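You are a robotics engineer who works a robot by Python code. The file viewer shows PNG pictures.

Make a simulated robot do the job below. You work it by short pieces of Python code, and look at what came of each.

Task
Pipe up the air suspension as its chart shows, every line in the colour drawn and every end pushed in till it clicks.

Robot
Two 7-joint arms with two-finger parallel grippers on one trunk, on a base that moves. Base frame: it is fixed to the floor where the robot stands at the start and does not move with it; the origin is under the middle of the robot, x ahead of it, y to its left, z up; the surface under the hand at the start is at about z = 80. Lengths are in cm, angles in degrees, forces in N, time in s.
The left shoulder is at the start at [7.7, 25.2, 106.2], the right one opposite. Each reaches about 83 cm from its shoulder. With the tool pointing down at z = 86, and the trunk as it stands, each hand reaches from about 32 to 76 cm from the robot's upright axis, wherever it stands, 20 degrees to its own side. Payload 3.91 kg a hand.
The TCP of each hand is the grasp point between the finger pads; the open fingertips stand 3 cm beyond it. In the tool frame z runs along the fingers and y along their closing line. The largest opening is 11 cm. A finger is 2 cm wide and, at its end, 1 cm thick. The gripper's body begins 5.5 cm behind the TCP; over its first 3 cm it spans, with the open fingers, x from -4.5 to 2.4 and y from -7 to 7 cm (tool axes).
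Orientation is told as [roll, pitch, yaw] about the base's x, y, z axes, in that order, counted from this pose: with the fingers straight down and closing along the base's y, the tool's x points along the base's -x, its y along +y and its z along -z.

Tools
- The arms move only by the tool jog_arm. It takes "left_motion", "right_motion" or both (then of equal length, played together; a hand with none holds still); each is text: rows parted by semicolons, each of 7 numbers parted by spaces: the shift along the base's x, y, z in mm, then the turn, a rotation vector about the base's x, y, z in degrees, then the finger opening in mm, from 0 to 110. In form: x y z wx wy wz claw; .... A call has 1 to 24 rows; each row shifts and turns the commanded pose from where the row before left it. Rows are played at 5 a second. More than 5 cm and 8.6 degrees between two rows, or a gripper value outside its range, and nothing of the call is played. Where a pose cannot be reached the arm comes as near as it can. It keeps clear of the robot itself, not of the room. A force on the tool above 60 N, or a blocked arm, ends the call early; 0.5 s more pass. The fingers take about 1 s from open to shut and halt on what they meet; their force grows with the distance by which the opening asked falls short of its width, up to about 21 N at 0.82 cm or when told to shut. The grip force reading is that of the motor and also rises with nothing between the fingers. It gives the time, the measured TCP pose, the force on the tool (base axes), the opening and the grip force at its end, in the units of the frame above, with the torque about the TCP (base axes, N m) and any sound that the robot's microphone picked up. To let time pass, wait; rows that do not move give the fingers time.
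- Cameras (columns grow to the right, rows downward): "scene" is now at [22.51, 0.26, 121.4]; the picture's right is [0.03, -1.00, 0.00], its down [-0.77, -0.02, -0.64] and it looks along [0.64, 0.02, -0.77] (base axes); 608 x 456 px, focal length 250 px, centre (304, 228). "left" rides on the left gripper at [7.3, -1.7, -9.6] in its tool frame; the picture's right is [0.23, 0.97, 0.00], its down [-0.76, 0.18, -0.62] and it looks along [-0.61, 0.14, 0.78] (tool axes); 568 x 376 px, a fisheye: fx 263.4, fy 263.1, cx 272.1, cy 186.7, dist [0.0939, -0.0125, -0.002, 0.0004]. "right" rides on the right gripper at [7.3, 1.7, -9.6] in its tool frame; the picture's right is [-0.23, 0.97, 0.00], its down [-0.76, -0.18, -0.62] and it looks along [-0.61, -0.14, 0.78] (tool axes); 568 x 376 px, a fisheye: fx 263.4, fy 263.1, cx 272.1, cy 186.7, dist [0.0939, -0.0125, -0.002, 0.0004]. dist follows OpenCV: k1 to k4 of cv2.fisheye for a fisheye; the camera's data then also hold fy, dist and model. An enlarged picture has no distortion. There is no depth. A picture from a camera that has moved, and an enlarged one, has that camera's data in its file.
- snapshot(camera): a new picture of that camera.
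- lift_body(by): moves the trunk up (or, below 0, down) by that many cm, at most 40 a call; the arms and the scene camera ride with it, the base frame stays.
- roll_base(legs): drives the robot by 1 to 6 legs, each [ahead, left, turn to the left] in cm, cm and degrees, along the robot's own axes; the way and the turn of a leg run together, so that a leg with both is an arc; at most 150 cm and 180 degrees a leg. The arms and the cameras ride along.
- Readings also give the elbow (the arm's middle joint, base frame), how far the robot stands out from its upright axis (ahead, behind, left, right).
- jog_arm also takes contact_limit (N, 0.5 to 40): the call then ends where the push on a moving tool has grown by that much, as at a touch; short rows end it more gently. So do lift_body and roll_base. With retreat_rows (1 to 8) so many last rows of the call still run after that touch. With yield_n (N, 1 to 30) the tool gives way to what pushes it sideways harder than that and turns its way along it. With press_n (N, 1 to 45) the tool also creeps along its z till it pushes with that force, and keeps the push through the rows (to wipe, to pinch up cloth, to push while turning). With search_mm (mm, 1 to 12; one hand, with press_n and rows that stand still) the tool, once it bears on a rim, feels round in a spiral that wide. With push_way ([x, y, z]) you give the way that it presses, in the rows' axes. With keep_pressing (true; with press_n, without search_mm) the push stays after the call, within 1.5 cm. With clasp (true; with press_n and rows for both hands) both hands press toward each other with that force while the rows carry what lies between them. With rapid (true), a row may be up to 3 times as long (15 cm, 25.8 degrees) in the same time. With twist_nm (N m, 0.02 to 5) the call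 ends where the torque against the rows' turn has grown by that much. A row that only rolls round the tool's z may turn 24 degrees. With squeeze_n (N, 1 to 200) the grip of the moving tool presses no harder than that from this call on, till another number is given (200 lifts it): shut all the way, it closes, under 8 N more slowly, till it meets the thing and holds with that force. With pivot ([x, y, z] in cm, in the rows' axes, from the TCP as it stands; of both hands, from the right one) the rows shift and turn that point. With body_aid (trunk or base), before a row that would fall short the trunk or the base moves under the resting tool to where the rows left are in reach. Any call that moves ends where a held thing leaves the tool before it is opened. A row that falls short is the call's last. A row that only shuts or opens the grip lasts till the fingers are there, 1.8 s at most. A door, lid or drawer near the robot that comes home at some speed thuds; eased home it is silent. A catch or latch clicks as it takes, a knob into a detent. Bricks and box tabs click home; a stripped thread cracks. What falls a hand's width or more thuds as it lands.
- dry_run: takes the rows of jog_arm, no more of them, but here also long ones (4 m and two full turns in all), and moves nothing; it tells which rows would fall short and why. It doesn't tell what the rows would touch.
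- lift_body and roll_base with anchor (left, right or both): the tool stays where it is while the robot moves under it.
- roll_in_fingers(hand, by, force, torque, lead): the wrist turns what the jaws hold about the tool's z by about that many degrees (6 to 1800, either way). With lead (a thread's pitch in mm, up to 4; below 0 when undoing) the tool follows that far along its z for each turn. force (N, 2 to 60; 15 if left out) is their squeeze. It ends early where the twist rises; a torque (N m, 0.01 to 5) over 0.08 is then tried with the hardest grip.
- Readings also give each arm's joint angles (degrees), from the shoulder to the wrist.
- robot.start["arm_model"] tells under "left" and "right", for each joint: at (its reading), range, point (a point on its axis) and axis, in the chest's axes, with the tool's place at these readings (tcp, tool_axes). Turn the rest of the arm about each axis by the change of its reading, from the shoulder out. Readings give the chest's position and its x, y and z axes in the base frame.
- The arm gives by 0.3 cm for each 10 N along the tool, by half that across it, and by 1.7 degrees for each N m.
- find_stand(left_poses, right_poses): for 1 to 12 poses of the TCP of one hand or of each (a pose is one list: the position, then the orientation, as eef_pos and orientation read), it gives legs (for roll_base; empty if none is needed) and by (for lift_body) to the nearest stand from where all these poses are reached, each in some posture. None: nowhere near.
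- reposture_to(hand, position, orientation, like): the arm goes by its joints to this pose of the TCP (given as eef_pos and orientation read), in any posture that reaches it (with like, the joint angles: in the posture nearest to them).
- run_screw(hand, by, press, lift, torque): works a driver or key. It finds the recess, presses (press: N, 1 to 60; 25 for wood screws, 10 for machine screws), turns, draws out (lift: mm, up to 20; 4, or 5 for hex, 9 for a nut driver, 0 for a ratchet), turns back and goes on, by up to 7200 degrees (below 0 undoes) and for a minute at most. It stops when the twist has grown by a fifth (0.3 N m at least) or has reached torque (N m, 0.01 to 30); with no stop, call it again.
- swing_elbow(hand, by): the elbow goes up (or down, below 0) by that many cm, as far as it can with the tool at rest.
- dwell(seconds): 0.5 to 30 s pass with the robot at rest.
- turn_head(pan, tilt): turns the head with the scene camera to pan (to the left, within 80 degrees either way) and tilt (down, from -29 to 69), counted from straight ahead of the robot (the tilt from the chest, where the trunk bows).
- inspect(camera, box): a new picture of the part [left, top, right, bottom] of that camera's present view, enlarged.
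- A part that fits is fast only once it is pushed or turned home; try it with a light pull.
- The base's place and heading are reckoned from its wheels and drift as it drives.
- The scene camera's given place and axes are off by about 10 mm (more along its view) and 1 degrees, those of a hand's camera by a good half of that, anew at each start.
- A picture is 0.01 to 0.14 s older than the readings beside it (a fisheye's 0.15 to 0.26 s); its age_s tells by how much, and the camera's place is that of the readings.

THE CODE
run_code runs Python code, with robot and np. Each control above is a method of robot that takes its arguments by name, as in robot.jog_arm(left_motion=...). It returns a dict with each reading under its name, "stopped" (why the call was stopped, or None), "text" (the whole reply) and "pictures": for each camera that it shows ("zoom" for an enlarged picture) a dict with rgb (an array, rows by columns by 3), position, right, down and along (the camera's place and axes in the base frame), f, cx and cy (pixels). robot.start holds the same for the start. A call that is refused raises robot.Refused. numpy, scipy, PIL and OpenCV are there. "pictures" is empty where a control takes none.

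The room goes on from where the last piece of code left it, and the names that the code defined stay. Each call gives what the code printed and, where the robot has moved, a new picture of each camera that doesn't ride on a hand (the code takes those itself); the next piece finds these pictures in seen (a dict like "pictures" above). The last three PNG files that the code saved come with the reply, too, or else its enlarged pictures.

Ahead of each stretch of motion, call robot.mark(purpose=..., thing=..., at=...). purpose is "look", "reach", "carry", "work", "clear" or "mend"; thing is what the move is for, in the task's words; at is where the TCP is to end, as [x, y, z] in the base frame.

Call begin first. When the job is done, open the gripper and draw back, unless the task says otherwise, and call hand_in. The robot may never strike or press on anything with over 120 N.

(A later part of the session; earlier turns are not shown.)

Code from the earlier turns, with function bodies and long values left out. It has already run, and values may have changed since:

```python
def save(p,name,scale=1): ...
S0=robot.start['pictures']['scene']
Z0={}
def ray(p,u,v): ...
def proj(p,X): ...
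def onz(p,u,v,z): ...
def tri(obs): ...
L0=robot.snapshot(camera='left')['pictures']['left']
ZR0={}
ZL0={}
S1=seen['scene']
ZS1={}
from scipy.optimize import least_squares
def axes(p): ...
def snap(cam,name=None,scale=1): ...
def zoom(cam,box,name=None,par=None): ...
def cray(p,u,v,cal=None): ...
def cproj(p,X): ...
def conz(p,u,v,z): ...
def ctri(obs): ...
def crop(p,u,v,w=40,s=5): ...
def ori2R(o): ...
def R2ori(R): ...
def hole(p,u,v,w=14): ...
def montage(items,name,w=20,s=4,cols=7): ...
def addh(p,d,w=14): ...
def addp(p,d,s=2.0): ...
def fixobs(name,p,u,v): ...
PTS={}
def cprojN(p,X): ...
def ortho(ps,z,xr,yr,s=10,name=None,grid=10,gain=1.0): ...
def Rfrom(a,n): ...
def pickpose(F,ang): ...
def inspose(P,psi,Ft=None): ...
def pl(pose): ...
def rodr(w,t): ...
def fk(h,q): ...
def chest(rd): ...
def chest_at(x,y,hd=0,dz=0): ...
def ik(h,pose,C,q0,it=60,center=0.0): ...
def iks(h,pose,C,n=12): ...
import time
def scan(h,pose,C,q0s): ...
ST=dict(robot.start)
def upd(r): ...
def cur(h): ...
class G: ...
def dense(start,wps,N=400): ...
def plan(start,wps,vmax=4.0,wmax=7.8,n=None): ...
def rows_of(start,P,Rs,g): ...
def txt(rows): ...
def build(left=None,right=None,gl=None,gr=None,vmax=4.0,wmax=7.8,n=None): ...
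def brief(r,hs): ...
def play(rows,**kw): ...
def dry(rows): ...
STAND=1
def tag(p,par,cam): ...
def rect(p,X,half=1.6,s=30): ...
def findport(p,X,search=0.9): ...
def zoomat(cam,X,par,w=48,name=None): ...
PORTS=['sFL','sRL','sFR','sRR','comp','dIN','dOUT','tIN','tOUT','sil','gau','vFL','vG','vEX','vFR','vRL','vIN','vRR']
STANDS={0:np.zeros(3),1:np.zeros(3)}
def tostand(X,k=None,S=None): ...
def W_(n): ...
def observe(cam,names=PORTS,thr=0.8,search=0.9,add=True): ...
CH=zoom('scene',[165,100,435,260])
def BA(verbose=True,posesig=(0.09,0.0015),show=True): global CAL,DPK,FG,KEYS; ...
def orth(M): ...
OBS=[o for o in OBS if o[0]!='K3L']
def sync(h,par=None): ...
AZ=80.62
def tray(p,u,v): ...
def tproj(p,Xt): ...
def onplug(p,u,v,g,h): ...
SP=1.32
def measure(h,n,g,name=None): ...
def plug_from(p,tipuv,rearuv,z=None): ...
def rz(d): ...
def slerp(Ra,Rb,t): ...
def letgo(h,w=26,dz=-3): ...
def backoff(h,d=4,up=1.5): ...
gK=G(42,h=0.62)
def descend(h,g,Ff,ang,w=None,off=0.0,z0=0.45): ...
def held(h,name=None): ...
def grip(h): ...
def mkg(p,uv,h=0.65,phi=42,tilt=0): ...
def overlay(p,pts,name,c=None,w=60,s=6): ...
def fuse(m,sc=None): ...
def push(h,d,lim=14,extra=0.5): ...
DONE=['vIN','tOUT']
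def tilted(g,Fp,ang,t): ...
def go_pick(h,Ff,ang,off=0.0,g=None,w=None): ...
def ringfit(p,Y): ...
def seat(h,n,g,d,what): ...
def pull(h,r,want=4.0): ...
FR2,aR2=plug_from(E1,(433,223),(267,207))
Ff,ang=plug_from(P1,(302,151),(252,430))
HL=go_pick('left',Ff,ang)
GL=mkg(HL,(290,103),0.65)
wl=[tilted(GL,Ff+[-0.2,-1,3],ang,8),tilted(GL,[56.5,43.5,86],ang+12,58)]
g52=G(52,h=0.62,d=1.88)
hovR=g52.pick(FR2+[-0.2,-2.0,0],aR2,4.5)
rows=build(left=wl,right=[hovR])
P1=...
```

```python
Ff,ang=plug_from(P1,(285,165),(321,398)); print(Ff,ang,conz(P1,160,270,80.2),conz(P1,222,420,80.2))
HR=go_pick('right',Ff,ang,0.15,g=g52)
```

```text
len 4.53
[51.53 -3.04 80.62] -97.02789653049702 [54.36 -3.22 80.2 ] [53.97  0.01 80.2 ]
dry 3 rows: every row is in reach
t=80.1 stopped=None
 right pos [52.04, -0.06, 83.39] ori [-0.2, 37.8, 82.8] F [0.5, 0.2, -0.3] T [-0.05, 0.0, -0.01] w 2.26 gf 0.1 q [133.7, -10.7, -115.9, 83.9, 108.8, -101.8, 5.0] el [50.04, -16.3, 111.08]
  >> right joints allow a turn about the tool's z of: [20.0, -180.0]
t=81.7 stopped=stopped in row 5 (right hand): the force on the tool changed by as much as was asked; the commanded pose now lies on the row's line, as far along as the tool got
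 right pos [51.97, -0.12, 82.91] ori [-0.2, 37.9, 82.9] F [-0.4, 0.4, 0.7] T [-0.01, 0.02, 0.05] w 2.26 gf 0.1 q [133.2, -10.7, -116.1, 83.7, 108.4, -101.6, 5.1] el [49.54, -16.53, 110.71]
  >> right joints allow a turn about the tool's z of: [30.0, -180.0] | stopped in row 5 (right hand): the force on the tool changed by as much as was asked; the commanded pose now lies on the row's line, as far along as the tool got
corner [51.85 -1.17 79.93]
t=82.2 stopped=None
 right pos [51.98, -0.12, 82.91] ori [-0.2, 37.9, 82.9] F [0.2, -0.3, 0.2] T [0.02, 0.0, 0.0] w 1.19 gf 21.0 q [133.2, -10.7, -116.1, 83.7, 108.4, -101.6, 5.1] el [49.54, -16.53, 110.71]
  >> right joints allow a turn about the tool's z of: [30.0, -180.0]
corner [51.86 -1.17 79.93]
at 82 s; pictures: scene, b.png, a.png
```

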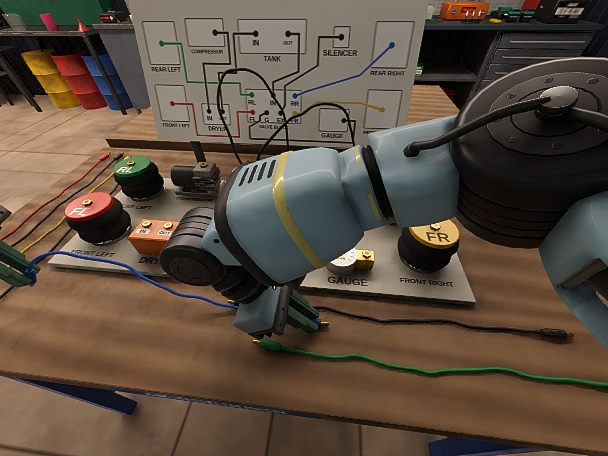

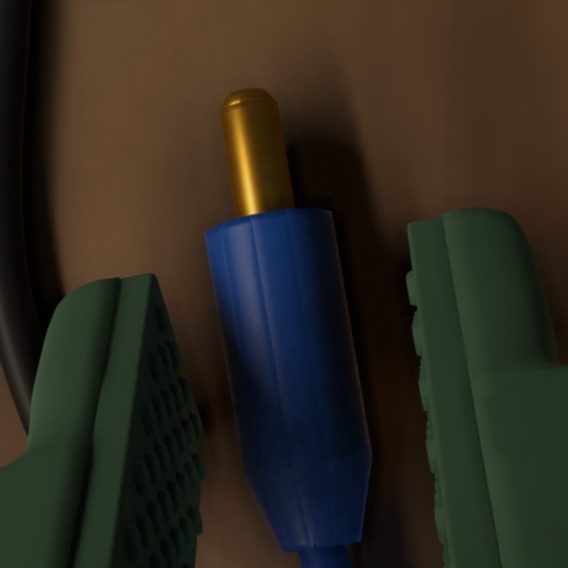

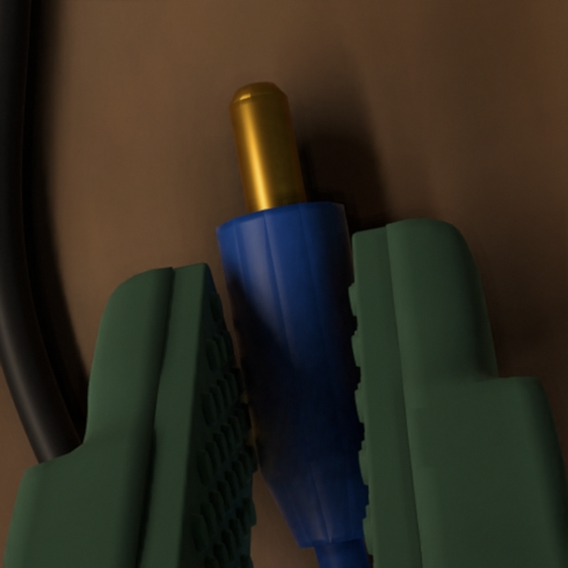

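```python
GR=mkg(HR,(257,84),0.67,52)
PR_,RR_=cur('right'); PL_,RL_=cur('left')
preR=GR.ins(W_('sRR'),40,SP+1.2); preL=GL.ins(W_('vRR'),22,SP+1.2)
wr=[(PR_+[0.3,-1.5,5],slerp(RR_,preR[1],0.1)),(np.array([58,-20,98.]),slerp(RR_,preR[1],0.62)),(preR[0]+[-3,-2,3],slerp(RR_,preR[1],0.97)),preR]
wl=[(PL_+[-0.5,-4,3],slerp(RL_,preL[1],0.12)),(np.array([54,20,96.]),slerp(RL_,preL[1],0.5)),(np.array([58,2,95.]),slerp(RL_,preL[1],0.88)),(preL[0]+[-3.5,-1.3,1.2],preL[1]),preL]
rows=build(left=wl,right=wr)
dry(build(left=wl+[GL.ins(W_('vRR'),22,-0.5)],right=wr+[GR.ins(W_('sRR'),40,-0.5)]))
if dry(rows):
    robot.mark(purpose='carry',thing='blue line to rear right spring and valve block RR',at=pl(GR.ins(W_('sRR'),40))[:3])
    play(rows)
    mR=measure('right','sRR',GR,'a.png'); mL=measure('left','vRR',GL,'b.png'); print(fuse(mR),fuse(mL))
    ps=snap('scene'); P10=zoomat('scene',W_('sRR')+[0,0,2],ps,name='c.png')
```

```text
tip tool [2.02 0.01 4.51] along 3.31
dry 18 rows: left hand would fall short: row 11, 12, 13, 14, 15 (row 11: joint 2 at its end (1 is at the shoulder); short by 2.1 cm and 4.0 degrees; the last pose is in reach with the trunk moved by 15.0 cm; with body_aid the robot looks for a place from which the rows are in reach)
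dry 17 rows: left hand would fall short: row 11, 12, 13, 14, 15 (row 11: joint 2 at its end (1 is at the shoulder); short by 2.5 cm and 5.0 degrees; the last pose is in reach with the trunk moved by -15.0 cm; with body_aid the robot looks for a place from which the rows are in reach)
at 82 s; pictures: scene
```

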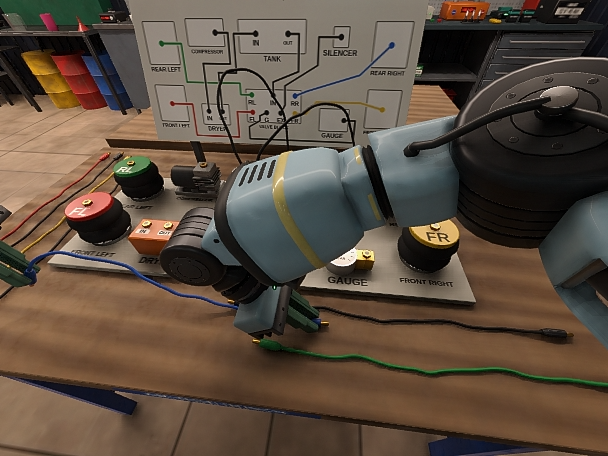

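```python
for psi in (22,15,8):
  preL=GL.ins(W_('vRR'),psi,SP+1.2)
  for xm,pm in ((60.5,-15),(61.5,-30)):
    Rm=GL.ins(W_('vRR'),pm)[1]
    wl=[(PL_+[-0.5,-4,3],slerp(RL_,Rm,0.15)),(np.array([56,22,96.]),slerp(RL_,Rm,0.6)),(np.array([xm,6,94.5]),Rm),(preL[0]+[-3.2,0,1.2],slerp(Rm,preL[1],0.6)),preL]
    print(psi,xm,pm,end=' '); dry(build(left=wl+[GL.ins(W_('vRR'),psi,-0.5)],right=wr))
```

```text
22 60.5 -15 dry 18 rows: left hand would fall short: row 12, 13, 14, 15, 16, 17 (row 12: joint 2 at its end (1 is at the shoulder); short by 2.2 cm and 6.0 degrees; the last pose is in reach with the trunk moved by 15.0 cm; with body_aid the robot looks for a place from which the rows are in reach)
22 61.5 -30 dry 19 rows: left hand would fall short: row 12, 13, 14, 15, 16, 17, 18 (row 12: joint 2 at its end (1 is at the shoulder); short by 1.2 cm and 5.0 degrees; the last pose is in reach with the trunk moved by 15.0 cm; with body_aid the robot looks for a place from which the rows are in reach)
15 60.5 -15 dry 17 rows: left hand would fall short: row 12, 13, 14, 15, 16 (row 12: joint 2 at its end (1 is at the shoulder); short by 2.6 cm and 6.0 degrees; the last pose is in reach with the trunk moved by -20.0 cm; with body_aid the robot looks for a place from which the rows are in reach)
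15 61.5 -30 dry 18 rows: left hand would fall short: row 12, 13, 14, 15, 16, 17 (row 12: joint 2 at its end (1 is at the shoulder); short by 1.4 cm and 6.0 degrees; the last pose is in reach with the trunk moved by -20.0 cm; with body_aid the robot looks for a place from which the rows are in reach)
8 60.5 -15 dry 16 rows: left hand would fall short: row 12, 13, 14, 15 (row 12: joint 2 at its end (1 is at the shoulder); short by 3.1 cm and 7.0 degrees; the last pose is in reach with the trunk moved by -15.0 cm; with body_aid the robot looks for a place from which the rows are in reach)
8 61.5 -30 dry 17 rows: left hand would fall short: row 12, 13, 14, 15, 16 (row 12: joint 2 at its end (1 is at the shoulder); short by 1.8 cm and 6.0 degrees; the last pose is in reach with the trunk moved by -15.0 cm; with body_aid the robot looks for a place from which the rows are in reach)
at 82 s; pictures: scene
```

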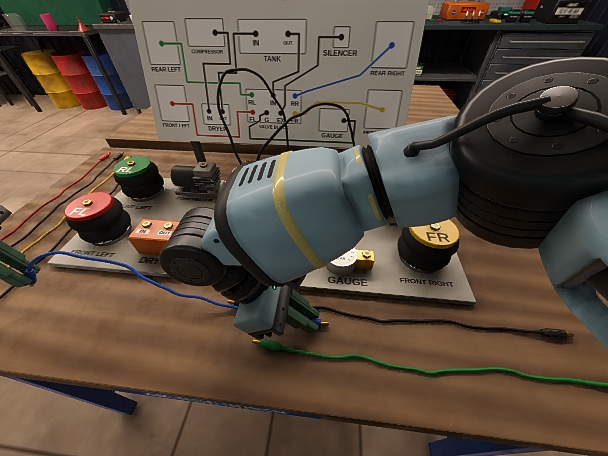

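```python
C=chest(ST); q0=np.array(ST['left_joint angles'])
def jpath(h,q0,q1,g=None):
    for t in np.linspace(0,1,11):
        x,T,P,A=fk(h,q0+(q1-q0)*t); X=C[0]+C[1]@x; R=C[1]@T
        print('  ',X,R2ori(R).round(),'el',C[0]+C[1]@P[3])
preL=GL.ins(W_('vRR'),22,SP+1.2)
for pos,fr in (([55,36,97.],0.15),([55,24,98.],0.4)):
    tg=(np.array(pos),slerp(RL_,preL[1],fr))
    for qs in ([150,70,-120,110,100,-80,-50],[100,60,-70,110,60,-80,-20],[70,55,-40,110,60,-90,-20]):
        q1,e,el=ik('left',tg,C,qs); print(pos,q1,e); jpath('left',q0,q1)
```

```text
[55, 36, 97.0] [ 159.14   76.89 -114.55  117.58  105.55  -82.33  -29.5 ] 9.112553614242483e-08
   [56.39 43.48 90.09] [  0. -10. -84.] el [ 26.91  57.01 110.4 ]
   [55.02 45.77 91.31] [  1. -10. -78.] el [ 24.41  57.53 110.98]
   [53.74 47.08 91.8 ] [  2. -11. -73.] el [ 22.27  57.95 110.52]
   [52.9  47.24 91.73] [  1. -13. -69.] el [ 20.86  58.25 109.33]
   [52.65 46.3  91.47] [  1. -16. -67.] el [ 20.39  58.4  107.81]
   [52.95 44.46 91.37] [ -0. -19. -66.] el [ 20.86  58.4  106.45]
   [53.59 42.09 91.68] [ -1. -21. -66.] el [ 22.08  58.26 105.64]
   [54.29 39.64 92.48] [ -1. -21. -67.] el [ 23.73  58.01 105.69]
   [54.83 37.55 93.7 ] [  0. -20. -69.] el [ 25.35  57.68 106.72]
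   [55.09 36.25 95.24] [  2. -17. -70.] el [ 26.5   57.3  108.67]
   [55. 36. 97.] [  4. -14. -70.] el [ 26.77  56.92 111.3 ]
[55, 36, 97.0] [109.35  76.1  -58.17 117.58  99.02 -94.18 -26.92] 6.934120526654558e-07
   [56.39 43.48 90.09] [  0. -10. -84.] el [ 26.91  57.01 110.4 ]
   [55.14 45.45 91.36] [  1.  -9. -79.] el [ 24.78  57.5  110.65]
   [53.96 46.73 92.12] [  1. -10. -74.] el [ 22.94  57.9  110.2 ]
   [53.03 47.23 92.46] [  1. -11. -70.] el [ 21.59  58.19 109.19]
   [52.49 46.95 92.56] [  1. -12. -67.] el [ 20.88  58.36 107.84]
   [52.39 45.97 92.61] [  1. -14. -65.] el [ 20.87  58.4  106.39]
   [52.67 44.41 92.81] [  0. -16. -65.] el [ 21.55  58.31 105.09]
   [53.21 42.43 93.32] [  0. -17. -65.] el [ 22.83  58.1  104.17]
   [53.88 40.22 94.19] [  1. -17. -66.] el [ 24.55  57.77 103.84]
   [54.51 38.01 95.44] [  2. -16. -68.] el [ 26.49  57.34 104.22]
   [55. 36. 97.] [  4. -14. -70.] el [ 28.41  56.82 105.37]
[55, 36, 97.0] [  83.63   66.73  -25.22  117.58   92.27 -107.25  -25.61] 7.992536293552893e-07
   [56.39 43.48 90.09] [  0. -10. -84.] el [ 26.91  57.01 110.4 ]
   [54.92 45.69 91.35] [  1.  -9. -79.] el [ 24.6   57.61 110.13]
   [53.54 47.14 92.09] [  1.  -9. -74.] el [ 22.68  58.05 109.17]
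   [52.43 47.81 92.41] [  1. -10. -70.] el [ 21.31  58.32 107.68]
   [51.74 47.7  92.47] [  0. -11. -67.] el [ 20.62  58.42 105.83]
   [51.52 46.89 92.46] [ -0. -13. -65.] el [ 20.69  58.33 103.85]
   [51.77 45.46 92.59] [ -1. -14. -64.] el [ 21.53  58.06 101.95]
   [52.38 43.51 93.03] [ -0. -15. -64.] el [ 23.09  57.61 100.37]
   [53.23 41.19 93.88] [  0. -16. -65.] el [25.25 56.97 99.31]
   [54.15 38.64 95.21] [  2. -15. -67.] el [27.87 56.16 98.93]
   [55. 36. 97.] [  4. -14. -70.] el [30.73 55.19 99.34]
[55, 24, 98.0] [ 159.61   63.39 -113.11  131.99   92.74  -70.09   24.61] 4.176794319305958e-07
   [56.39 43.48 90.09] [  0. -10. -84.] el [ 26.91  57.01 110.4 ]
   [54.95 45.47 90.93] [  2. -10. -74.] el [ 23.95  57.7  110.38]
   [53.91 45.88 90.91] [  2. -13. -64.] el [ 21.78  58.18 109.07]
   [53.62 44.57 90.49] [  1. -17. -57.] el [ 20.85  58.39 107.01]
   [54.09 41.69 90.24] [ -1. -22. -52.] el [ 21.35  58.32 104.87]
   [54.98 37.7  90.62] [ -4. -25. -48.] el [ 23.16  57.99 103.35]
   [55.79 33.2  91.69] [ -5. -27. -47.] el [ 25.85  57.41 103.01]
   [56.16 28.95 93.24] [ -5. -27. -47.] el [ 28.8   56.63 104.19]
   [56.   25.64 94.91] [ -2. -26. -48.] el [ 31.3   55.7  106.92]
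   [55.53 23.87 96.47] [  2. -24. -47.] el [ 32.67  54.69 110.95]
   [55. 24. 98.] [  8. -22. -45.] el [ 32.39  53.65 115.76]
[55, 24, 98.0] [109.48  60.93 -55.64 131.99  83.89 -94.61  23.89] 1.2682450306932417e-06
   [56.39 43.48 90.09] [  0. -10. -84.] el [ 26.91  57.01 110.4 ]
   [54.68 45.49 90.96] [  1.  -9. -74.] el [ 24.21  57.7  110.03]
   [53.26 46.34 91.16] [  1. -10. -66.] el [ 22.11  58.17 108.69]
   [52.39 45.96 90.93] [  0. -12. -58.] el [ 20.9   58.39 106.69]
   [52.18 44.42 90.63] [ -1. -14. -52.] el [ 20.75  58.36 104.37]
   [52.57 41.88 90.59] [ -2. -16. -47.] el [ 21.71  58.06 102.15]
   [53.34 38.58 91.07] [ -2. -18. -45.] el [ 23.69  57.51 100.41]
   [54.19 34.82 92.17] [ -2. -20. -43.] el [26.47 56.71 99.51]
   [54.84 30.92 93.82] [ -0. -21. -43.] el [29.73 55.67 99.7 ]
   [55.12 27.21 95.83] [  3. -22. -44.] el [ 33.08  54.43 101.11]
   [55. 24. 98.] [  8. -22. -45.] el [ 36.1   53.01 103.75]
[55, 24, 98.0] [  88.98   47.67  -29.22  131.99   76.21 -113.26   20.54] 1.6763239232087826e-06
   [56.39 43.48 90.09] [  0. -10. -84.] el [ 26.91  57.01 110.4 ]
   [54.14 46.02 90.79] [  0.  -9. -74.] el [ 23.82  57.84 109.39]
   [52.21 47.26 90.75] [ -0.  -9. -65.] el [ 21.44  58.32 107.36]
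   [50.92 47.2  90.23] [ -1. -10. -58.] el [ 20.07  58.42 104.62]
   [50.43 45.91 89.6 ] [ -2. -11. -51.] el [ 19.87  58.14 101.5 ]
   [50.72 43.56 89.24] [ -3. -13. -47.] el [20.92 57.47 98.42]
   [51.6  40.36 89.48] [ -4. -15. -44.] el [23.15 56.42 95.76]
   [52.78 36.56 90.5 ] [ -3. -16. -42.] el [26.38 55.   93.89]
   [53.93 32.41 92.35] [ -1. -18. -42.] el [30.34 53.23 93.11]
   [54.74 28.15 94.92] [  3. -20. -43.] el [34.65 51.13 93.61]
   [55. 24. 98.] [  8. -22. -45.] el [38.92 48.74 95.45]
at 82 s; pictures: none, as the robot has not moved
```

```python
preR=GR.ins(W_('sRR'),40,SP+1.2)
wr=[(PR_+[0.2,-0.5,4],slerp(RR_,preR[1],0.1)),(np.array([53,-3.5,94.]),slerp(RR_,preR[1],0.45))]
wl=[(np.array([55.5,35,95.]),slerp(RL_,preL[1],0.12))]
rows=build(left=wl,right=wr)
if dry(rows):
    robot.mark(purpose='carry',thing='blue line to rear right spring and valve block RR',at=pl(GR.ins(W_('sRR'),40))[:3])
    play(rows)
    C=chest(ST); q0=np.array(ST['left_joint angles'])
    tg=(np.array([55,25,97.]),slerp(RL_,preL[1],0.35))
    q1,e,el=ik('left',tg,C,[125,62,-75,130,88,-85,20]); print(q1,e); jpath('left',q0,q1)
```

```text
dry 7 rows: every row is in reach
t=84.1 stopped=None
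 left pos [55.39, 35.02, 95.06] ori [3.4, -13.3, -72.3] F [-0.3, -0.5, -1.1] T [0.05, -0.01, -0.02] w 1.12 gf 21.1 q [-16.2, 106.4, 56.0, 117.2, 106.6, -77.6, -32.1] el [27.84, 56.55, 112.41]
 right pos [53.18, -3.57, 94.2] ori [-9.2, -2.4, 64.4] F [0.0, -0.4, -0.1] T [0.01, 0.01, 0.0] w 1.19 gf 21.4 q [146.1, 18.8, -101.9, 114.4, 99.8, -79.8, 28.8] el [47.77, -33.27, 118.7]
  >> left joints allow a turn about the tool's z of: [140.0, -200.0] | right joints allow a turn about the tool's z of: [150.0, -200.0]
[124.45  66.16 -74.88 130.66  88.83 -84.86  16.42] 4.4923965263592446e-07
   [55.49 34.96 95.16] [  3. -13. -72.] el [ 27.78  56.36 112.67]
   [54.38 38.09 95.62] [  4. -13. -64.] el [ 24.82  57.2  112.4 ]
   [53.31 40.08 95.51] [  4. -14. -57.] el [ 22.48  57.84 111.13]
   [52.57 40.78 94.97] [  3. -17. -51.] el [ 21.07  58.25 109.16]
   [52.34 40.21 94.29] [  1. -19. -46.] el [ 20.76  58.41 106.89]
   [52.61 38.51 93.76] [ -1. -21. -43.] el [ 21.57  58.31 104.77]
   [53.21 35.96 93.62] [ -2. -23. -42.] el [ 23.38  57.95 103.19]
   [53.9  32.92 93.96] [ -2. -24. -43.] el [ 25.91  57.35 102.52]
   [54.47 29.8  94.74] [ -1. -24. -45.] el [ 28.8   56.54 102.98]
   [54.83 27.03 95.79] [  3. -22. -48.] el [ 31.6   55.55 104.66]
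   [55. 25. 97.] [  8. -20. -50.] el [ 33.9   54.41 107.5 ]
at 84 s; pictures: scene
```

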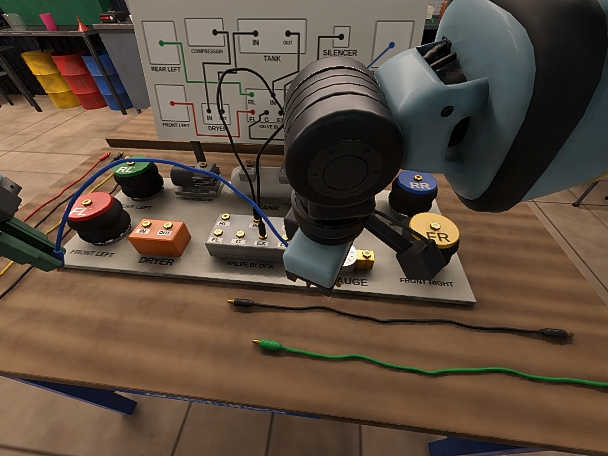

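```python
r=upd(robot.reposture_to(hand='left',position=pl(tg)[:3],orientation=pl(tg)[3:],like=[round(float(x),1) for x in q1])); brief(r,['left','right'])
held('left','a.png'); held('right','b.png')
PR_,RR_=cur('right'); PL_,RL_=cur('left')
preL=GL.ins(W_('vRR'),22,SP+1.2)
wr=[(np.array([60,-22,98.]),slerp(RR_,preR[1],0.45)),(preR[0]+[-3,-2,3],slerp(RR_,preR[1],0.95)),preR]
wl=[(np.array([58,5,95.5]),slerp(RL_,preL[1],0.7)),(preL[0]+[-3.5,-1.0,1.2],slerp(RL_,preL[1],0.98)),preL]
dry(build(left=wl+[GL.ins(W_('vRR'),22,-0.5)],right=wr+[GR.ins(W_('sRR'),40,-0.5)]))
```

```text
Traceback (most recent call last):
  File "code55", line 2, in <module>
    r=upd(robot.reposture_to(hand='left',position=pl(tg)[:3],orientation=pl(tg)[3:],like=[round(float(x),1) for x in q1])); brief(r,['left','right'])
          ~~~~~~~~~~~~~~~~~~^^^^^^^^^^^^^^^^^^^^^^^^^^^^^^^^^^^^^^^^^^^^^^^^^^^^^^^^^^^^^^^^^^^^^^^^^^^^^^^^^^^^^^^^^^^^^
Refused: it found no way there; nothing moved
at 84 s; pictures: scene
```

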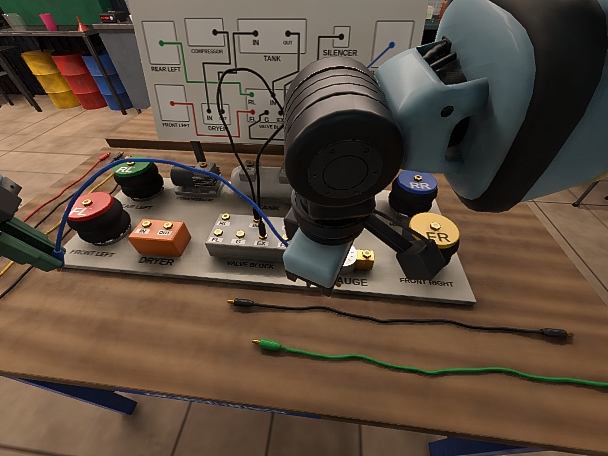

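```python
done=False
for pos,fr,qs in (([55,29,100.],0.25,[125,66,-75,127,92,-85,0]),([55,29,100.],0.25,[150,66,-105,127,95,-80,0]),([54,33,100.],0.15,[130,75,-80,122,100,-85,-25]),([54,33,100.],0.15,[100,70,-45,122,95,-100,-25]),([56,33,104.],0.15,[130,75,-80,122,100,-85,-25])):
    tg=(np.array(pos),slerp(RL_,preL[1],fr)); q1,e,el=ik('left',tg,C,qs)
    ys=[(C[0]+C[1]@fk('left',q0+(q1-q0)*t)[0]) for t in np.linspace(0,1,11)]; ys=np.array(ys); print(pos,q1,round(e,3),'max y',ys[:,1].max().round(1),'min z',ys[:,2].min().round(1))
    if ys[:,1].max()>42: continue
    try:
        r=upd(robot.reposture_to(hand='left',position=pl(tg)[:3],orientation=pl(tg)[3:],like=[round(float(x),1) for x in q1])); brief(r,['left','right']); done=True; break
    except robot.Refused as ex: print('refused',ex)
```

```text
[55, 29, 100.0] [127.7   69.8  -72.97 123.83  98.94 -89.8   -3.26] 0.0 max y 41.3 min z 95.2
refused it found no way there; nothing moved
[55, 29, 100.0] [ 152.74   70.2  -101.82  123.83  103.23  -80.85   -5.02] 0.0 max y 41.0 min z 95.2
refused it found no way there; nothing moved
[54, 33, 100.0] [132.86  74.45 -78.9  119.93 104.64 -92.36 -21.15] 0.0 max y 42.0 min z 95.2
[54, 33, 100.0] [ 103.07   69.24  -43.55  119.93   99.31 -103.35  -18.79] 0.0 max y 42.5 min z 95.2
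[56, 33, 104.0] [136.29  69.56 -77.04 112.69 106.85 -97.38 -22.05] 0.0 max y 42.9 min z 95.2
at 84 s; pictures: scene
```

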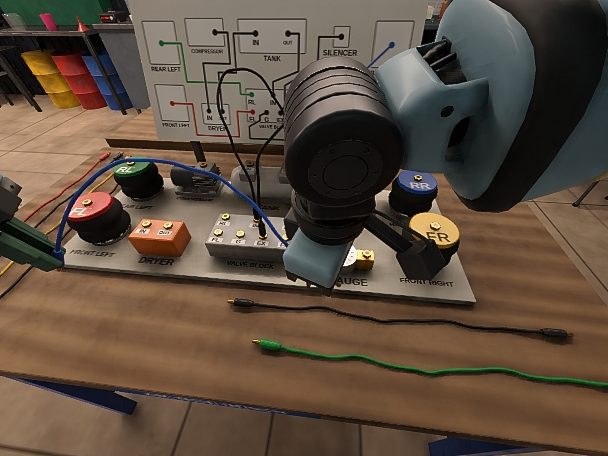

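```python
PR_,RR_=cur('right'); PL_,RL_=cur('left')
def blue_paths(sh,psi):
    s=np.array([0,sh,0.]); preL=GL.ins(W_('vRR')+s,psi,SP+1.2); preR=GR.ins(W_('sRR')+s,40,SP+1.2)
    wr=[(np.array([63,-27,98.])+s,slerp(RR_,preR[1],0.55)),(preR[0]+[-3,-2,3],slerp(RR_,preR[1],0.95)),preR]
    wl=[(np.array([59.5,4,95.5])+s,slerp(RL_,preL[1],0.7)),(preL[0]+[-3.5,-0.8,1.2],slerp(RL_,preL[1],0.98)),preL]
    return wl,wr,GL.ins(W_('vRR')+s,psi,-0.6),GR.ins(W_('sRR')+s,40,-0.6)
for sh in (10,14,18,22):
    for psi in (20,10):
        wl,wr,eL,eR=blue_paths(sh,psi); print(sh,psi,end=' '); dry(build(left=wl+[eL],right=wr+[eR]))
```

```text
10 20 dry 15 rows: left hand would fall short: row 11, 12, 13 (row 11: joint 2 at its end (1 is at the shoulder); short by 0.9 cm and 3.0 degrees; another posture of the arm reaches the last pose; with body_aid the robot looks for a place from which the rows are in reach)
10 10 dry 14 rows: left hand would fall short: row 11, 12 (row 11: joint 2 at its end (1 is at the shoulder); short by 0.8 cm and 2.0 degrees; another posture of the arm reaches the last pose; with body_aid the robot looks for a place from which the rows are in reach)
14 20 dry 15 rows: every row is in reach
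14 10 dry 14 rows: every row is in reach
18 20 dry 15 rows: every row is in reach
18 10 dry 14 rows: every row is in reach
22 20 dry 15 rows: every row is in reach
22 10 dry 14 rows: every row is in reach
at 84 s; pictures: scene
```

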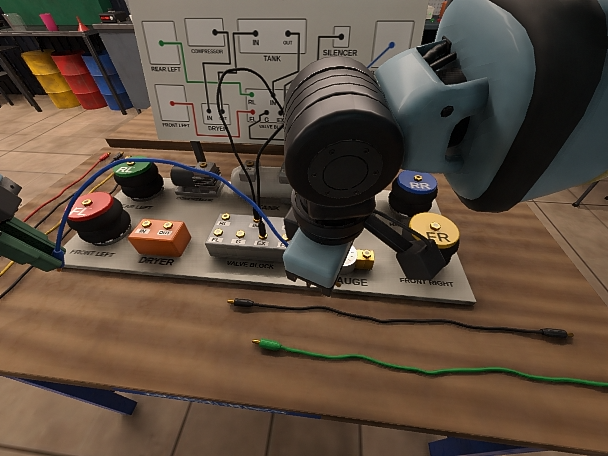

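```python
def newstand(legs):
    global STAND
    r=upd(robot.roll_base(legs=legs)); brief(r,['left','right']); print(r['robot x, y, heading'],r['stands out'])
    STANDS[STAND+1]=STANDS[STAND].copy(); STAND+=1
def free(): return [n for n in PORTS if n not in DONE]
def register(cams=('scene','left','right'),search=1.3):
    "stand offset alone, from the free ports"
    n0=len(OBS); it=[]
    for c in cams: it+=observe(c,free(),thr=0.84,search=search)
    ob=[o for o in OBS if o[1]['stand']==STAND]; rays=[cray(o[1],o[2],o[3]) for o in ob]
    def res(S): return np.concatenate([np.cross(tostand(PTS[o[0]],S=S)-a,d)/0.1 for o,(a,d) in zip(ob,rays)]+[S/np.array([2,2,.03])])
    s=least_squares(res,STANDS[STAND],loss='soft_l1'); STANDS[STAND]=s.x
    e=np.linalg.norm(res(s.x)[:-3].reshape(-1,3),axis=1)*0.1
    print('stand',STAND,s.x[:2],round(np.degrees(s.x[2]),2),'n',len(ob),'err med/max',np.median(e).round(2),e.max().round(2)); return it
robot.mark(purpose='carry',thing='blue line to rear right spring and valve block RR',at=pl(GR.ins(W_('sRR'),40))[:3])
newstand([[0,-17,0]])
it=register(); montage(it,'a.png',w=30,s=2,cols=10)
```

```text
t=86.3 stopped=None
 left pos [55.53, 18.06, 95.0] ori [3.3, -13.3, -72.5] F [0.2, 0.4, -0.3] T [0.01, 0.01, 0.01] w 1.12 gf 20.4 q [-16.2, 106.3, 56.0, 117.2, 106.6, -77.6, -32.2] el [28.15, 39.67, 112.64]
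 right pos [53.06, -20.41, 94.03] ori [-9.0, -2.3, 64.3] F [0.1, -0.3, 0.8] T [-0.03, -0.02, 0.0] w 1.19 gf 21.0 q [146.1, 18.8, -101.9, 114.4, 99.8, -79.8, 28.8] el [47.87, -49.94, 118.8]
[9.93, -16.57, -0.0] [50.7, 31.2, 63.9, 39.2]
scene sRL 0.92 [-0.02 -0.26]; scene comp 0.91 [ 0.   -0.15]; scene dOUT 0.91 [ 0.05 -0.17]; scene gau 0.9 [ 0.11 -0.04]; scene vFL 0.89 [ 0.07 -0.12]; scene vG 0.89 [ 0.07 -0.1 ]; scene vFR 0.89 [ 0.09 -0.08]; scene vRL 0.91 [ 0.07 -0.11]; scene vRR 0.91 [ 0.08 -0.07]; 
left comp 0.91 [-0.21  0.14]; left dIN 0.93 [-0.09  0.11]; left dOUT 0.91 [-0.07  0.14]; left tIN 0.89 [-0.17  0.19]; left vFL 0.9 [-0.04  0.13]; left vRL 0.89 [-0.05  0.15]; 
right sFR 0.89 [-0.18  0.04]; right sRR 0.9 [-0.16  0.07]; 
stand 2 [ 0.15 -0.19] -0.19 n 17 err med/max 0.11 0.17
at 86 s; pictures: scene, a.png
```

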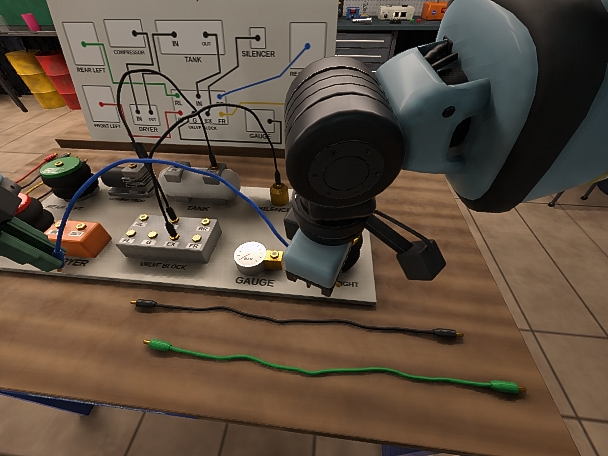

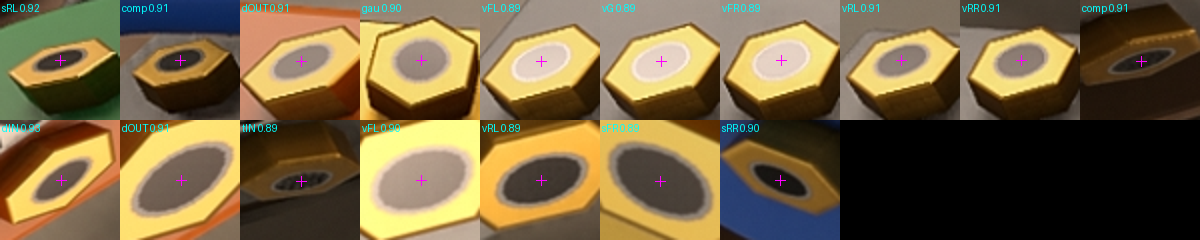

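```python
PR_,RR_=cur('right'); PL_,RL_=cur('left')
wl,wr,eL,eR=blue_paths(0,20)
rows=build(left=wl,right=wr)
if dry(build(left=wl+[eL],right=wr+[eR])) and dry(rows):
    play(rows)
    mR=measure('right','sRR',GR,'a.png'); mL=measure('left','vRR',GL,'b.png'); print(fuse(mR),fuse(mL))
    for mm in (mR,mL):
        Y,r1,r2,k=ringfit(mm[4],mm[2]); o,d=cray(mm[4],*mm[5]); print('depth by size',round(0.42/r2*np.linalg.norm(Y-o),2),'depth map',round((mm[1]-o)@d,2),k)
    ps=snap('scene'); P10=zoomat('scene',W_('sRR')+[0,0,2],ps,name='c.png')
```

```text
dry 15 rows: every row is in reach
dry 15 rows: every row is in reach
t=89.7 stopped=None
 left pos [68.71, 1.55, 91.55] ori [0.3, -41.8, 19.7] F [-0.1, 0.0, 0.7] T [0.02, -0.02, 0.01] w 1.12 gf 20.8 q [-40.5, 144.8, 68.3, 113.4, 56.4, -81.1, 103.7] el [45.82, 25.17, 113.89]
 right pos [77.5, -26.2, 95.46] ori [0.1, -52.1, 39.9] F [-0.5, 0.3, 0.2] T [-0.02, 0.01, 0.0] w 1.19 gf 20.6 q [128.4, 36.2, -97.2, 92.6, 74.1, -37.0, 26.6] el [46.37, -59.24, 108.86]
  >> left joints allow a turn about the tool's z of: [270.0, -80.0] | right joints allow a turn about the tool's z of: [150.0, -220.0]
score 0.89 tip [ 79.15 -24.48  91.08] map [ 79.01 -24.71  89.83] onz [ 78.75 -24.65  89.83] nearest [ 78.88 -24.56  89.77] axis [ 0.  0. -1.]
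score 0.87 tip [70.66  2.38 86.88] map [70.37  2.37 85.79] onz [70.49  2.36 85.79] nearest [70.43  2.33 85.83] axis [-0.  0. -1.]
[-0.27 -0.08 -1.31] [-0.24 -0.05 -1.05]
depth by size 15.74 depth map 15.71 72
depth by size 14.88 depth map 14.76 72
at 90 s; pictures: scene, a.png, b.png, c.png
```

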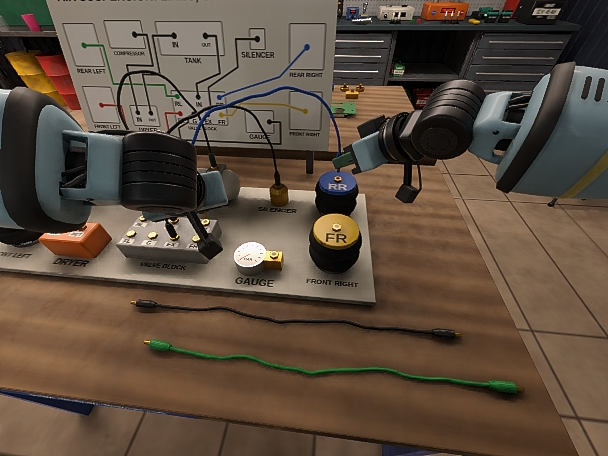

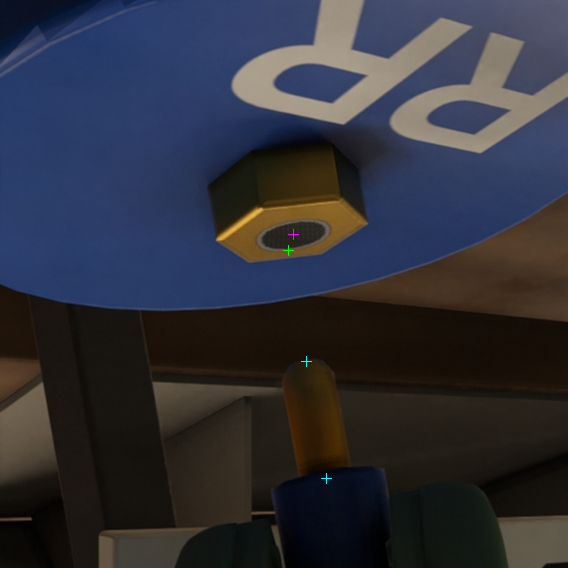

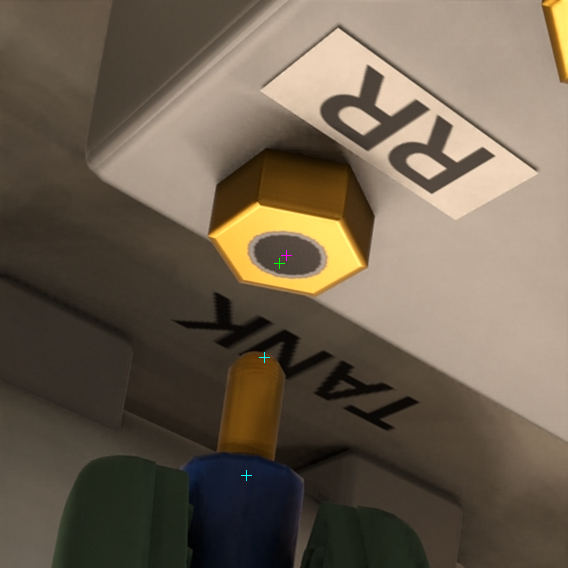

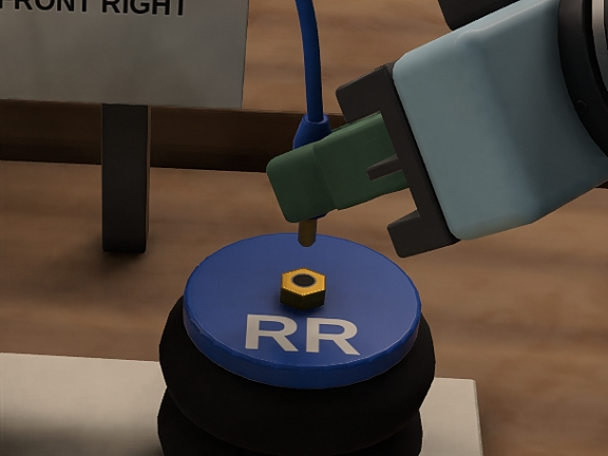

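```python
def retip(g,p,uv):
    o,d=tray(p,*uv); t=g.F+SP*g.a; t2=o+d*((t-o)@d); print('retip',t2-t); g.F=t2-SP*g.a
uvs,sc,Y=findport(P10,W_('sRR')); d=fuse(mR,(P10,uvs,(306,244))); print(d)
retip(GL,mL[4],(258.5,356))
ok=seat('right','sRR',GR,d,'blue line into rear right spring'); held('right','a.png')
if ok:
    robot.mark(purpose='clear',thing='blue line at rear right spring',at=pl(cur('right'))[:3]); letgo('right')
    mL=measure('left','vRR',GL); d=fuse(mL); print(d); ok=seat('left','vRR',GL,d,'blue line into valve block RR'); held('left','b.png')
```

```text
[-0.17 -0.02 -1.34]
retip [ 0.   -0.07  0.01]
t=93.1 stopped=None
 right pos [77.23, -26.24, 92.74] ori [0.0, -53.1, 40.1] F [1.7, 1.3, 8.5] T [0.2, -0.24, 0.01] w 1.2 gf 21.1 q [125.1, 37.0, -97.3, 93.7, 68.8, -34.5, 29.3] el [46.23, -59.77, 107.07]
  >> right joints allow a turn about the tool's z of: [200.0, -280.0] | heard: snap
front-port [ 0.03 -0.01 -0.1 ]
t=94.2 stopped=None
 right pos [77.28, -26.21, 92.79] ori [0.3, -51.9, 40.0] F [3.1, 1.2, -4.7] T [0.01, -0.04, -0.01] w 1.2 gf 20.7 q [127.8, 36.5, -99.3, 93.4, 71.6, -34.8, 28.8] el [46.21, -59.72, 108.01]
  >> left_mean force: [0.06, -0.07, -0.26] | right_mean force: [2.76, 2.54, -5.17] | right joints allow a turn about the tool's z of: [200.0, -270.0]
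front-port [ 0.02 -0.01 -0.1 ]
sRR HOLDS
t=95.0 stopped=None
 right pos [77.17, -26.5, 93.02] ori [0.3, -51.9, 39.5] F [-0.9, 0.1, 0.2] T [-0.03, 0.01, 0.01] w 2.58 gf 0.0 q [127.8, 36.8, -99.2, 93.8, 70.8, -35.2, 29.8] el [46.04, -59.49, 107.9]
  >> right joints allow a turn about the tool's z of: [200.0, -270.0]
score 0.87 tip [70.66  2.3  86.91] map [70.37  2.37 85.79] onz [70.43  2.34 85.79] nearest [70.41  2.33 85.8 ] axis [-0.  0. -1.]
[-0.25  0.03 -1.11]
t=98.3 stopped=None
 left pos [68.35, 1.6, 88.97] ori [-0.1, -42.7, 19.8] F [1.6, 1.9, 9.2] T [0.11, -0.27, 0.01] w 1.17 gf 20.8 q [-42.0, 145.2, 66.5, 114.2, 52.9, -80.5, 106.6] el [46.26, 24.68, 112.34]
  >> left joints allow a turn about the tool's z of: [280.0, -80.0] | heard: snap
front-port [ 0.02 -0.11 -0.13]
t=99.4 stopped=None
 left pos [68.43, 1.71, 89.19] ori [-0.1, -41.5, 19.5] F [4.0, -2.0, -9.3] T [-0.15, -0.01, -0.09] w 1.17 gf 20.5 q [-41.5, 144.8, 66.8, 114.0, 54.5, -79.7, 105.4] el [46.19, 25.24, 112.5]
  >> left_mean force: [4.1, -2.57, -9.23] | right_mean force: [-0.21, -0.08, -0.22] | left joints allow a turn about the tool's z of: [280.0, -80.0]
front-port [ 0.04 -0.04  0.04]
vRR HOLDS
at 99 s; pictures: scene, a.png, b.png
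```

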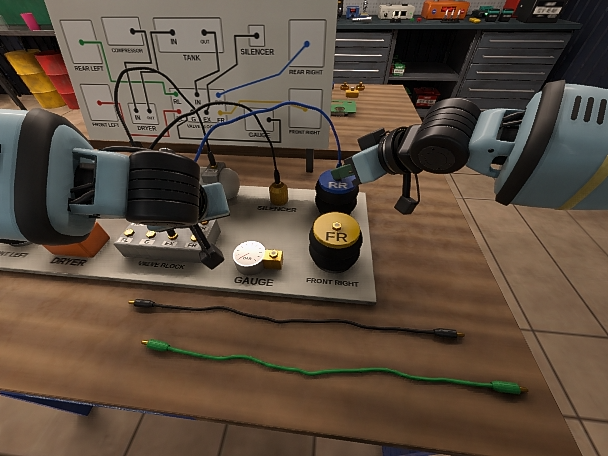

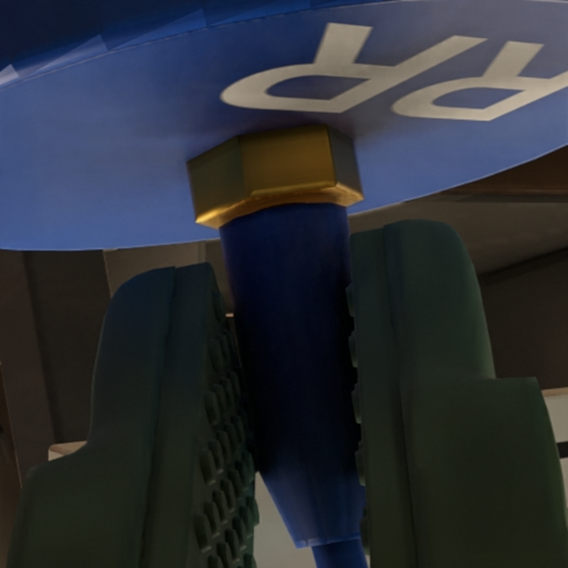

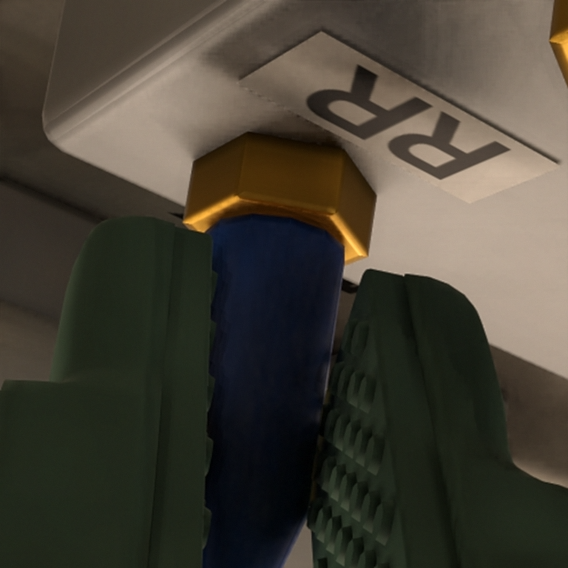

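```python
ZL0[0]['stand']=0
near={'K4':plug_from(ZL0[0],(293,93),(264,158)),'Y':plug_from(ZL0[0],(359,134),(326,196)),'K5':plug_from(ZL0[0],(413,184),(380,239)),'R':plug_from(ZR0[2],(513,369),(481,402))}
far={'R':plug_from(ZS1[0],(256,54),(222,75)),'K5':plug_from(ZS1[0],(299,54),(267,74))}
print(near,far)
print('leg',ctri([(S0,157,345),(L0,323,66)]),conz(S0,157,345,0),conz(L0,323,66,0))
far['K4']=(np.array([102.5,49.5,AZ]),-6); far['Y']=(np.array([104,54,AZ]),-6)
QL_=[[-40,120,60,80,90,-60,-100],[-30,110,50,100,100,-80,-60],[120,50,-90,70,80,-60,-100]]; QR_=[[125,0,-110,70,110,-100,40],[120,10,-90,80,70,-70,40]]
def mscan(h,pose,C,Q):
    b=scan(h,pose,C,Q); return -1 if b is None else b[0]
for st_ in ((22,35,0),(28,40,0),(28,45,-15),(25,50,-15),(30,50,-10),(25,55,-25),(30,60,-30)):
    C=chest_at(*st_)
    print(st_,'far L',[mscan('left',gK.pick(*far[k]),C,QL_) for k in ('K4','K5','R')],'near R',[mscan('right',G(48).pick(*near[k]),C,QR_) for k in ('K4','K5','R')],'near L',[mscan('left',G(48).pick(*near[k]),C,QL_+[[120,40,-110,110,110,-100,40]]) for k in ('K4','K5','R')],
      'insL',[mscan('left',gK.ins(W_(n),p),C,QL_) for n,p in (('tIN',-70),('comp',-60),('sFL',-30))],'insR',[mscan('right',gK.ins(W_(n),p),C,QR_) for n,p in (('dOUT',20),('dIN',10),('vFL',10))])
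```

```text
len 4.45
len 4.58
len 4.44
len 4.04
len 4.35
len 4.18
{'K4': (array([50.35, 54.5 , 80.62]), np.float64(176.36309964101378)), 'Y': (array([52.  , 59.07, 80.62]), np.float64(176.01851505996746)), 'K5': (array([54.55, 63.59, 80.62]), np.float64(176.4986654011605)), 'R': (array([54.21, 67.72, 80.62]), np.float64(169.27382222310084))} {'R': (array([105.87,  61.74,  80.62]), np.float64(-9.911157949943853)), 'K5': (array([105.94,  57.48,  80.62]), np.float64(-11.614296987594816))}
leg (array([52.96, 71.59, -7.29]), array([0.19, 0.19])) [51.44 67.43  0.  ] [51.51 69.97  0.  ]
(22, 35, 0) far L [45, 19, 16] near R [4, -1, -1] near L [19, 14, 15] insL [10, 30, 12] insR [3, 10, -1]
(28, 40, 0) far L [46, 44, 42] near R [15, -1, -1] near L [17, 18, 15] insL [7, 27, 6] insR [-1, -1, -1]
(28, 45, -15) far L [48, 52, 51] near R [6, -1, -1] near L [7, 9, 7] insL [22, 41, -1] insR [0, 3, -1]
(25, 50, -15) far L [50, 54, 54] near R [14, -1, -1] near L [18, 17, 15] insL [8, 31, 11] insR [7, 6, 7]
(30, 50, -10) far L [45, 55, 53] near R [21, 4, 0] near L [14, 12, 10] insL [3, 25, 9] insR [-1, -1, -1]
(25, 55, -25) far L [45, 54, 51] near R [10, -1, -1] near L [15, 12, 9] insL [15, 38, 10] insR [18, 15, 20]
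(30, 60, -30) far L [35, 41, 38] near R [16, -1, -1] near L [11, 4, 1] insL [16, 38, 10] insR [16, 11, 21]
at 99 s; pictures: none, as the robot has not moved
```

```python
for k in near: near[k]=(near[k][0],175)
for k in far: far[k]=(far[k][0],-6)
t=time.time()
for st_ in ((22,55,0),(25,55,-10),(22,60,-10),(20,65,-15),(22,70,-20),(25,65,-25),(18,70,-25),(28,70,-35)):
    C=chest_at(*st_)
    nr=[scan('right',G(46).pick(*near[k]),C,QR_) for k in ('K4','Y','K5','R')]
    print(st_,'far L',[mscan('left',gK.pick(*far[k]),C,QL_[:2]) for k in ('K4','K5','R')],'near R',[(b[0],b[2]) if b else -1 for b in nr],
      'insL',[mscan('left',gK.ins(W_(n),p),C,QL_) for n,p in (('tIN',-70),('comp',-60),('sFL',-30))],'insR',[mscan('right',G(46).ins(W_(n),p),C,QR_) for n,p in (('dOUT',0),('dIN',0),('vFL',0))])
print(time.time()-t)
```

```text
(22, 55, 0) far L [-1, -1, -1] near R [(26, array([61., 23., 98.])), (25, array([62., 27., 98.])), (21, array([62., 33., 98.])), (16, array([61., 37., 98.]))] insL [-1, -1, 27] insR [-1, -1, 1]
(25, 55, -10) far L [-1, -1, -1] near R [(25, array([60., 23., 98.])), (20, array([60., 28., 98.])), (11, array([60., 33., 98.])), (3, array([59., 38., 98.]))] insL [-1, 13, 24] insR [-1, -1, 3]
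(22, 60, -10) far L [-1, -1, -1] near R [(22, array([56., 24., 99.])), (20, array([57., 29., 99.])), (17, array([58., 34., 99.])), (11, array([57., 38., 99.]))] insL [-1, -1, 29] insR [6, 6, 13]
(20, 65, -15) far L [-1, -1, -1] near R [(17, array([ 51.,  27., 101.])), (16, array([ 53.,  31., 100.])), (13, array([ 54.,  37., 100.])), (10, array([ 53.,  41., 100.]))] insL [-1, -1, 28] insR [18, 16, 27]
(22, 70, -20) far L [-1, -1, -1] near R [(16, array([ 50.,  28., 102.])), (16, array([ 51.,  32., 101.])), (13, array([ 53.,  37., 101.])), (13, array([ 53.,  41., 100.]))] insL [-1, -1, 25] insR [23, 20, 34]
(25, 65, -25) far L [-1, 0, 2] near R [(18, array([ 52.,  26., 101.])), (16, array([ 53.,  31., 100.])), (8, array([ 54.,  36., 100.])), (1, array([54., 40., 99.]))] insL [-1, 18, 23] insR [17, 15, 26]
(18, 70, -25) far L [-1, -1, -1] near R [(11, array([ 45.,  32., 103.])), (9, array([ 46.,  36., 102.])), (5, array([ 47.,  43., 101.])), (0, array([ 47.,  46., 100.]))] insL [-1, -1, 28] insR [36, 33, 47]
(28, 70, -35) far L [-1, 5, 10] near R [(15, array([ 49.,  29., 102.])), (14, array([ 50.,  33., 101.])), (6, array([ 52.,  38., 101.])), (0, array([52., 41., 99.]))] insL [-1, 27, 19] insR [26, 23, 38]
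7.040058612823486
at 99 s; pictures: none, as the robot has not moved
```

```python
QF=[[-40,125,60,100,90,-70,-40],[-20,120,40,110,100,-100,60]]; QN=[[125,50,-100,100,90,-70,-40],[130,50,-110,110,100,-100,60]]
def both(pose,C):
    out=[]
    for Q,fl in ((QF,True),(QN,False)):
        b=scan('left',pose,C,Q); out.append(-1 if b is None or (b[1][1]>90)!=fl else b[0])
    return tuple(out)
for st_ in ((22,35,0),(24,40,-5),(22,40,-10),(22,45,-15),(25,35,0),(20,35,-10),(22,30,0)):
    C=chest_at(*st_)
    print(st_,'near',[both(gK.pick(*near[k]),C) for k in ('K4','K5')],'far',[both(G(50).pick(F_,a),C) for F_,a in (([100,51.5,AZ],22),([101,54.5,AZ],30))],
      'ins',[both(gK.ins(W_(n),p),C) for n,p in (('dOUT',-25),('dIN',-35),('tIN',-70),('comp',-60))])
print('chart',[ctri([(S1,u1,v1),(seen['scene'] if False else tag(seen['scene'],seen['scene'],'scene'),u2,v2)]) for (u1,v1),(u2,v2) in (((194,216),(84,141)),)])
print(conz(Z0[9],472,232,80), conz(CH,222/2,770/2,80),conz(CH,952/2,828/2,80))
```

```text
(22, 35, 0) near [(4, 17), (11, 9)] far [(-1, 37), (-1, 34)] ins [(-1, 26), (-1, 19), (-1, 10), (-1, 31)]
(24, 40, -5) near [(5, 22), (14, 14)] far [(-1, 39), (-1, 37)] ins [(-1, 26), (-1, 19), (-1, 12), (-1, 32)]
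(22, 40, -10) near [(10, 21), (19, 13)] far [(-1, 39), (-1, 37)] ins [(-1, 26), (-1, 17), (-1, 19), (-1, 39)]
(22, 45, -15) near [(9, 22), (20, 17)] far [(-1, 36), (-1, 34)] ins [(-1, 25), (-1, 21), (-1, 17), (-1, 39)]
(25, 35, 0) near [(6, 19), (13, 11)] far [(-1, 41), (-1, 40)] ins [(-1, 22), (-1, 14), (-1, 14), (-1, 34)]
(20, 35, -10) near [(16, 17), (22, 8)] far [(-1, 43), (-1, 41)] ins [(-1, 20), (0, 13), (-1, 27), (-1, 46)]
(22, 30, 0) near [(10, 14), (15, 6)] far [(-1, 43), (-1, 41)] ins [(-1, 18), (-1, 13), (-1, 20), (-1, 39)]
chart [(array([90.38, 33.95, 92.54]), array([0.15, 0.15]))]
[ 95.8  -18.94  80.  ] [101.43  30.57  80.  ] [ 95.65 -19.07  80.  ]
at 99 s; pictures: none, as the robot has not moved
```

```python
robot.mark(purpose='clear',thing='blue line',at=[42,26,99])
letgo('left',dz=-4)
bl=backoff('left',4,0.8); br=backoff('right',4,1.5)
parkL=(np.array([43,26,99.]),ori2R([0,-5,-10])); parkR=(np.array([41,-64,98.]),ori2R([0,-5,20]))
wl=[bl,(np.array([58,4,96.]),slerp(bl[1],parkL[1],0.4)),parkL]; wr=[br,parkR]
rows=build(left=wl,right=wr,gl=27,gr=26)
if dry(rows):
    play(rows); print(ST['stands out'])
    snap('right','a.png',1.5); snap('left','b.png',1.5)
```

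```text
t=100.2 stopped=None
 left pos [68.3, 1.63, 89.3] ori [0.2, -41.9, 19.7] F [0.4, -0.5, -0.7] T [-0.01, 0.02, 0.01] w 2.54 gf 0.1 q [-41.5, 145.2, 66.6, 114.1, 54.1, -80.6, 106.2] el [46.48, 24.91, 112.69]
  >> left joints allow a turn about the tool's z of: [280.0, -80.0]
dry 15 rows: every row is in reach
t=103.7 stopped=None
 left pos [42.83, 26.1, 98.97] ori [-0.1, -5.3, -10.0] F [0.4, 0.1, 0.1] T [-0.01, 0.01, 0.03] w 2.7 gf 0.0 q [-15.0, 83.1, 75.7, 131.9, 103.3, -109.2, 28.1] el [17.51, 41.75, 104.42]
 right pos [41.12, -63.77, 97.74] ori [0.0, -5.2, 20.6] F [0.2, 0.4, 0.2] T [0.0, 0.03, 0.0] w 2.58 gf 0.0 q [145.7, 103.2, -87.6, 129.6, 101.7, -107.4, 7.9] el [13.04, -75.5, 104.21]
  >> left joints allow a turn about the tool's z of: [200.0, -140.0] | right joints allow a turn about the tool's z of: [160.0, -180.0]
[36.7, 31.2, 65.4, 64.8]
at 104 s; pictures: scene, a.png, b.png
```

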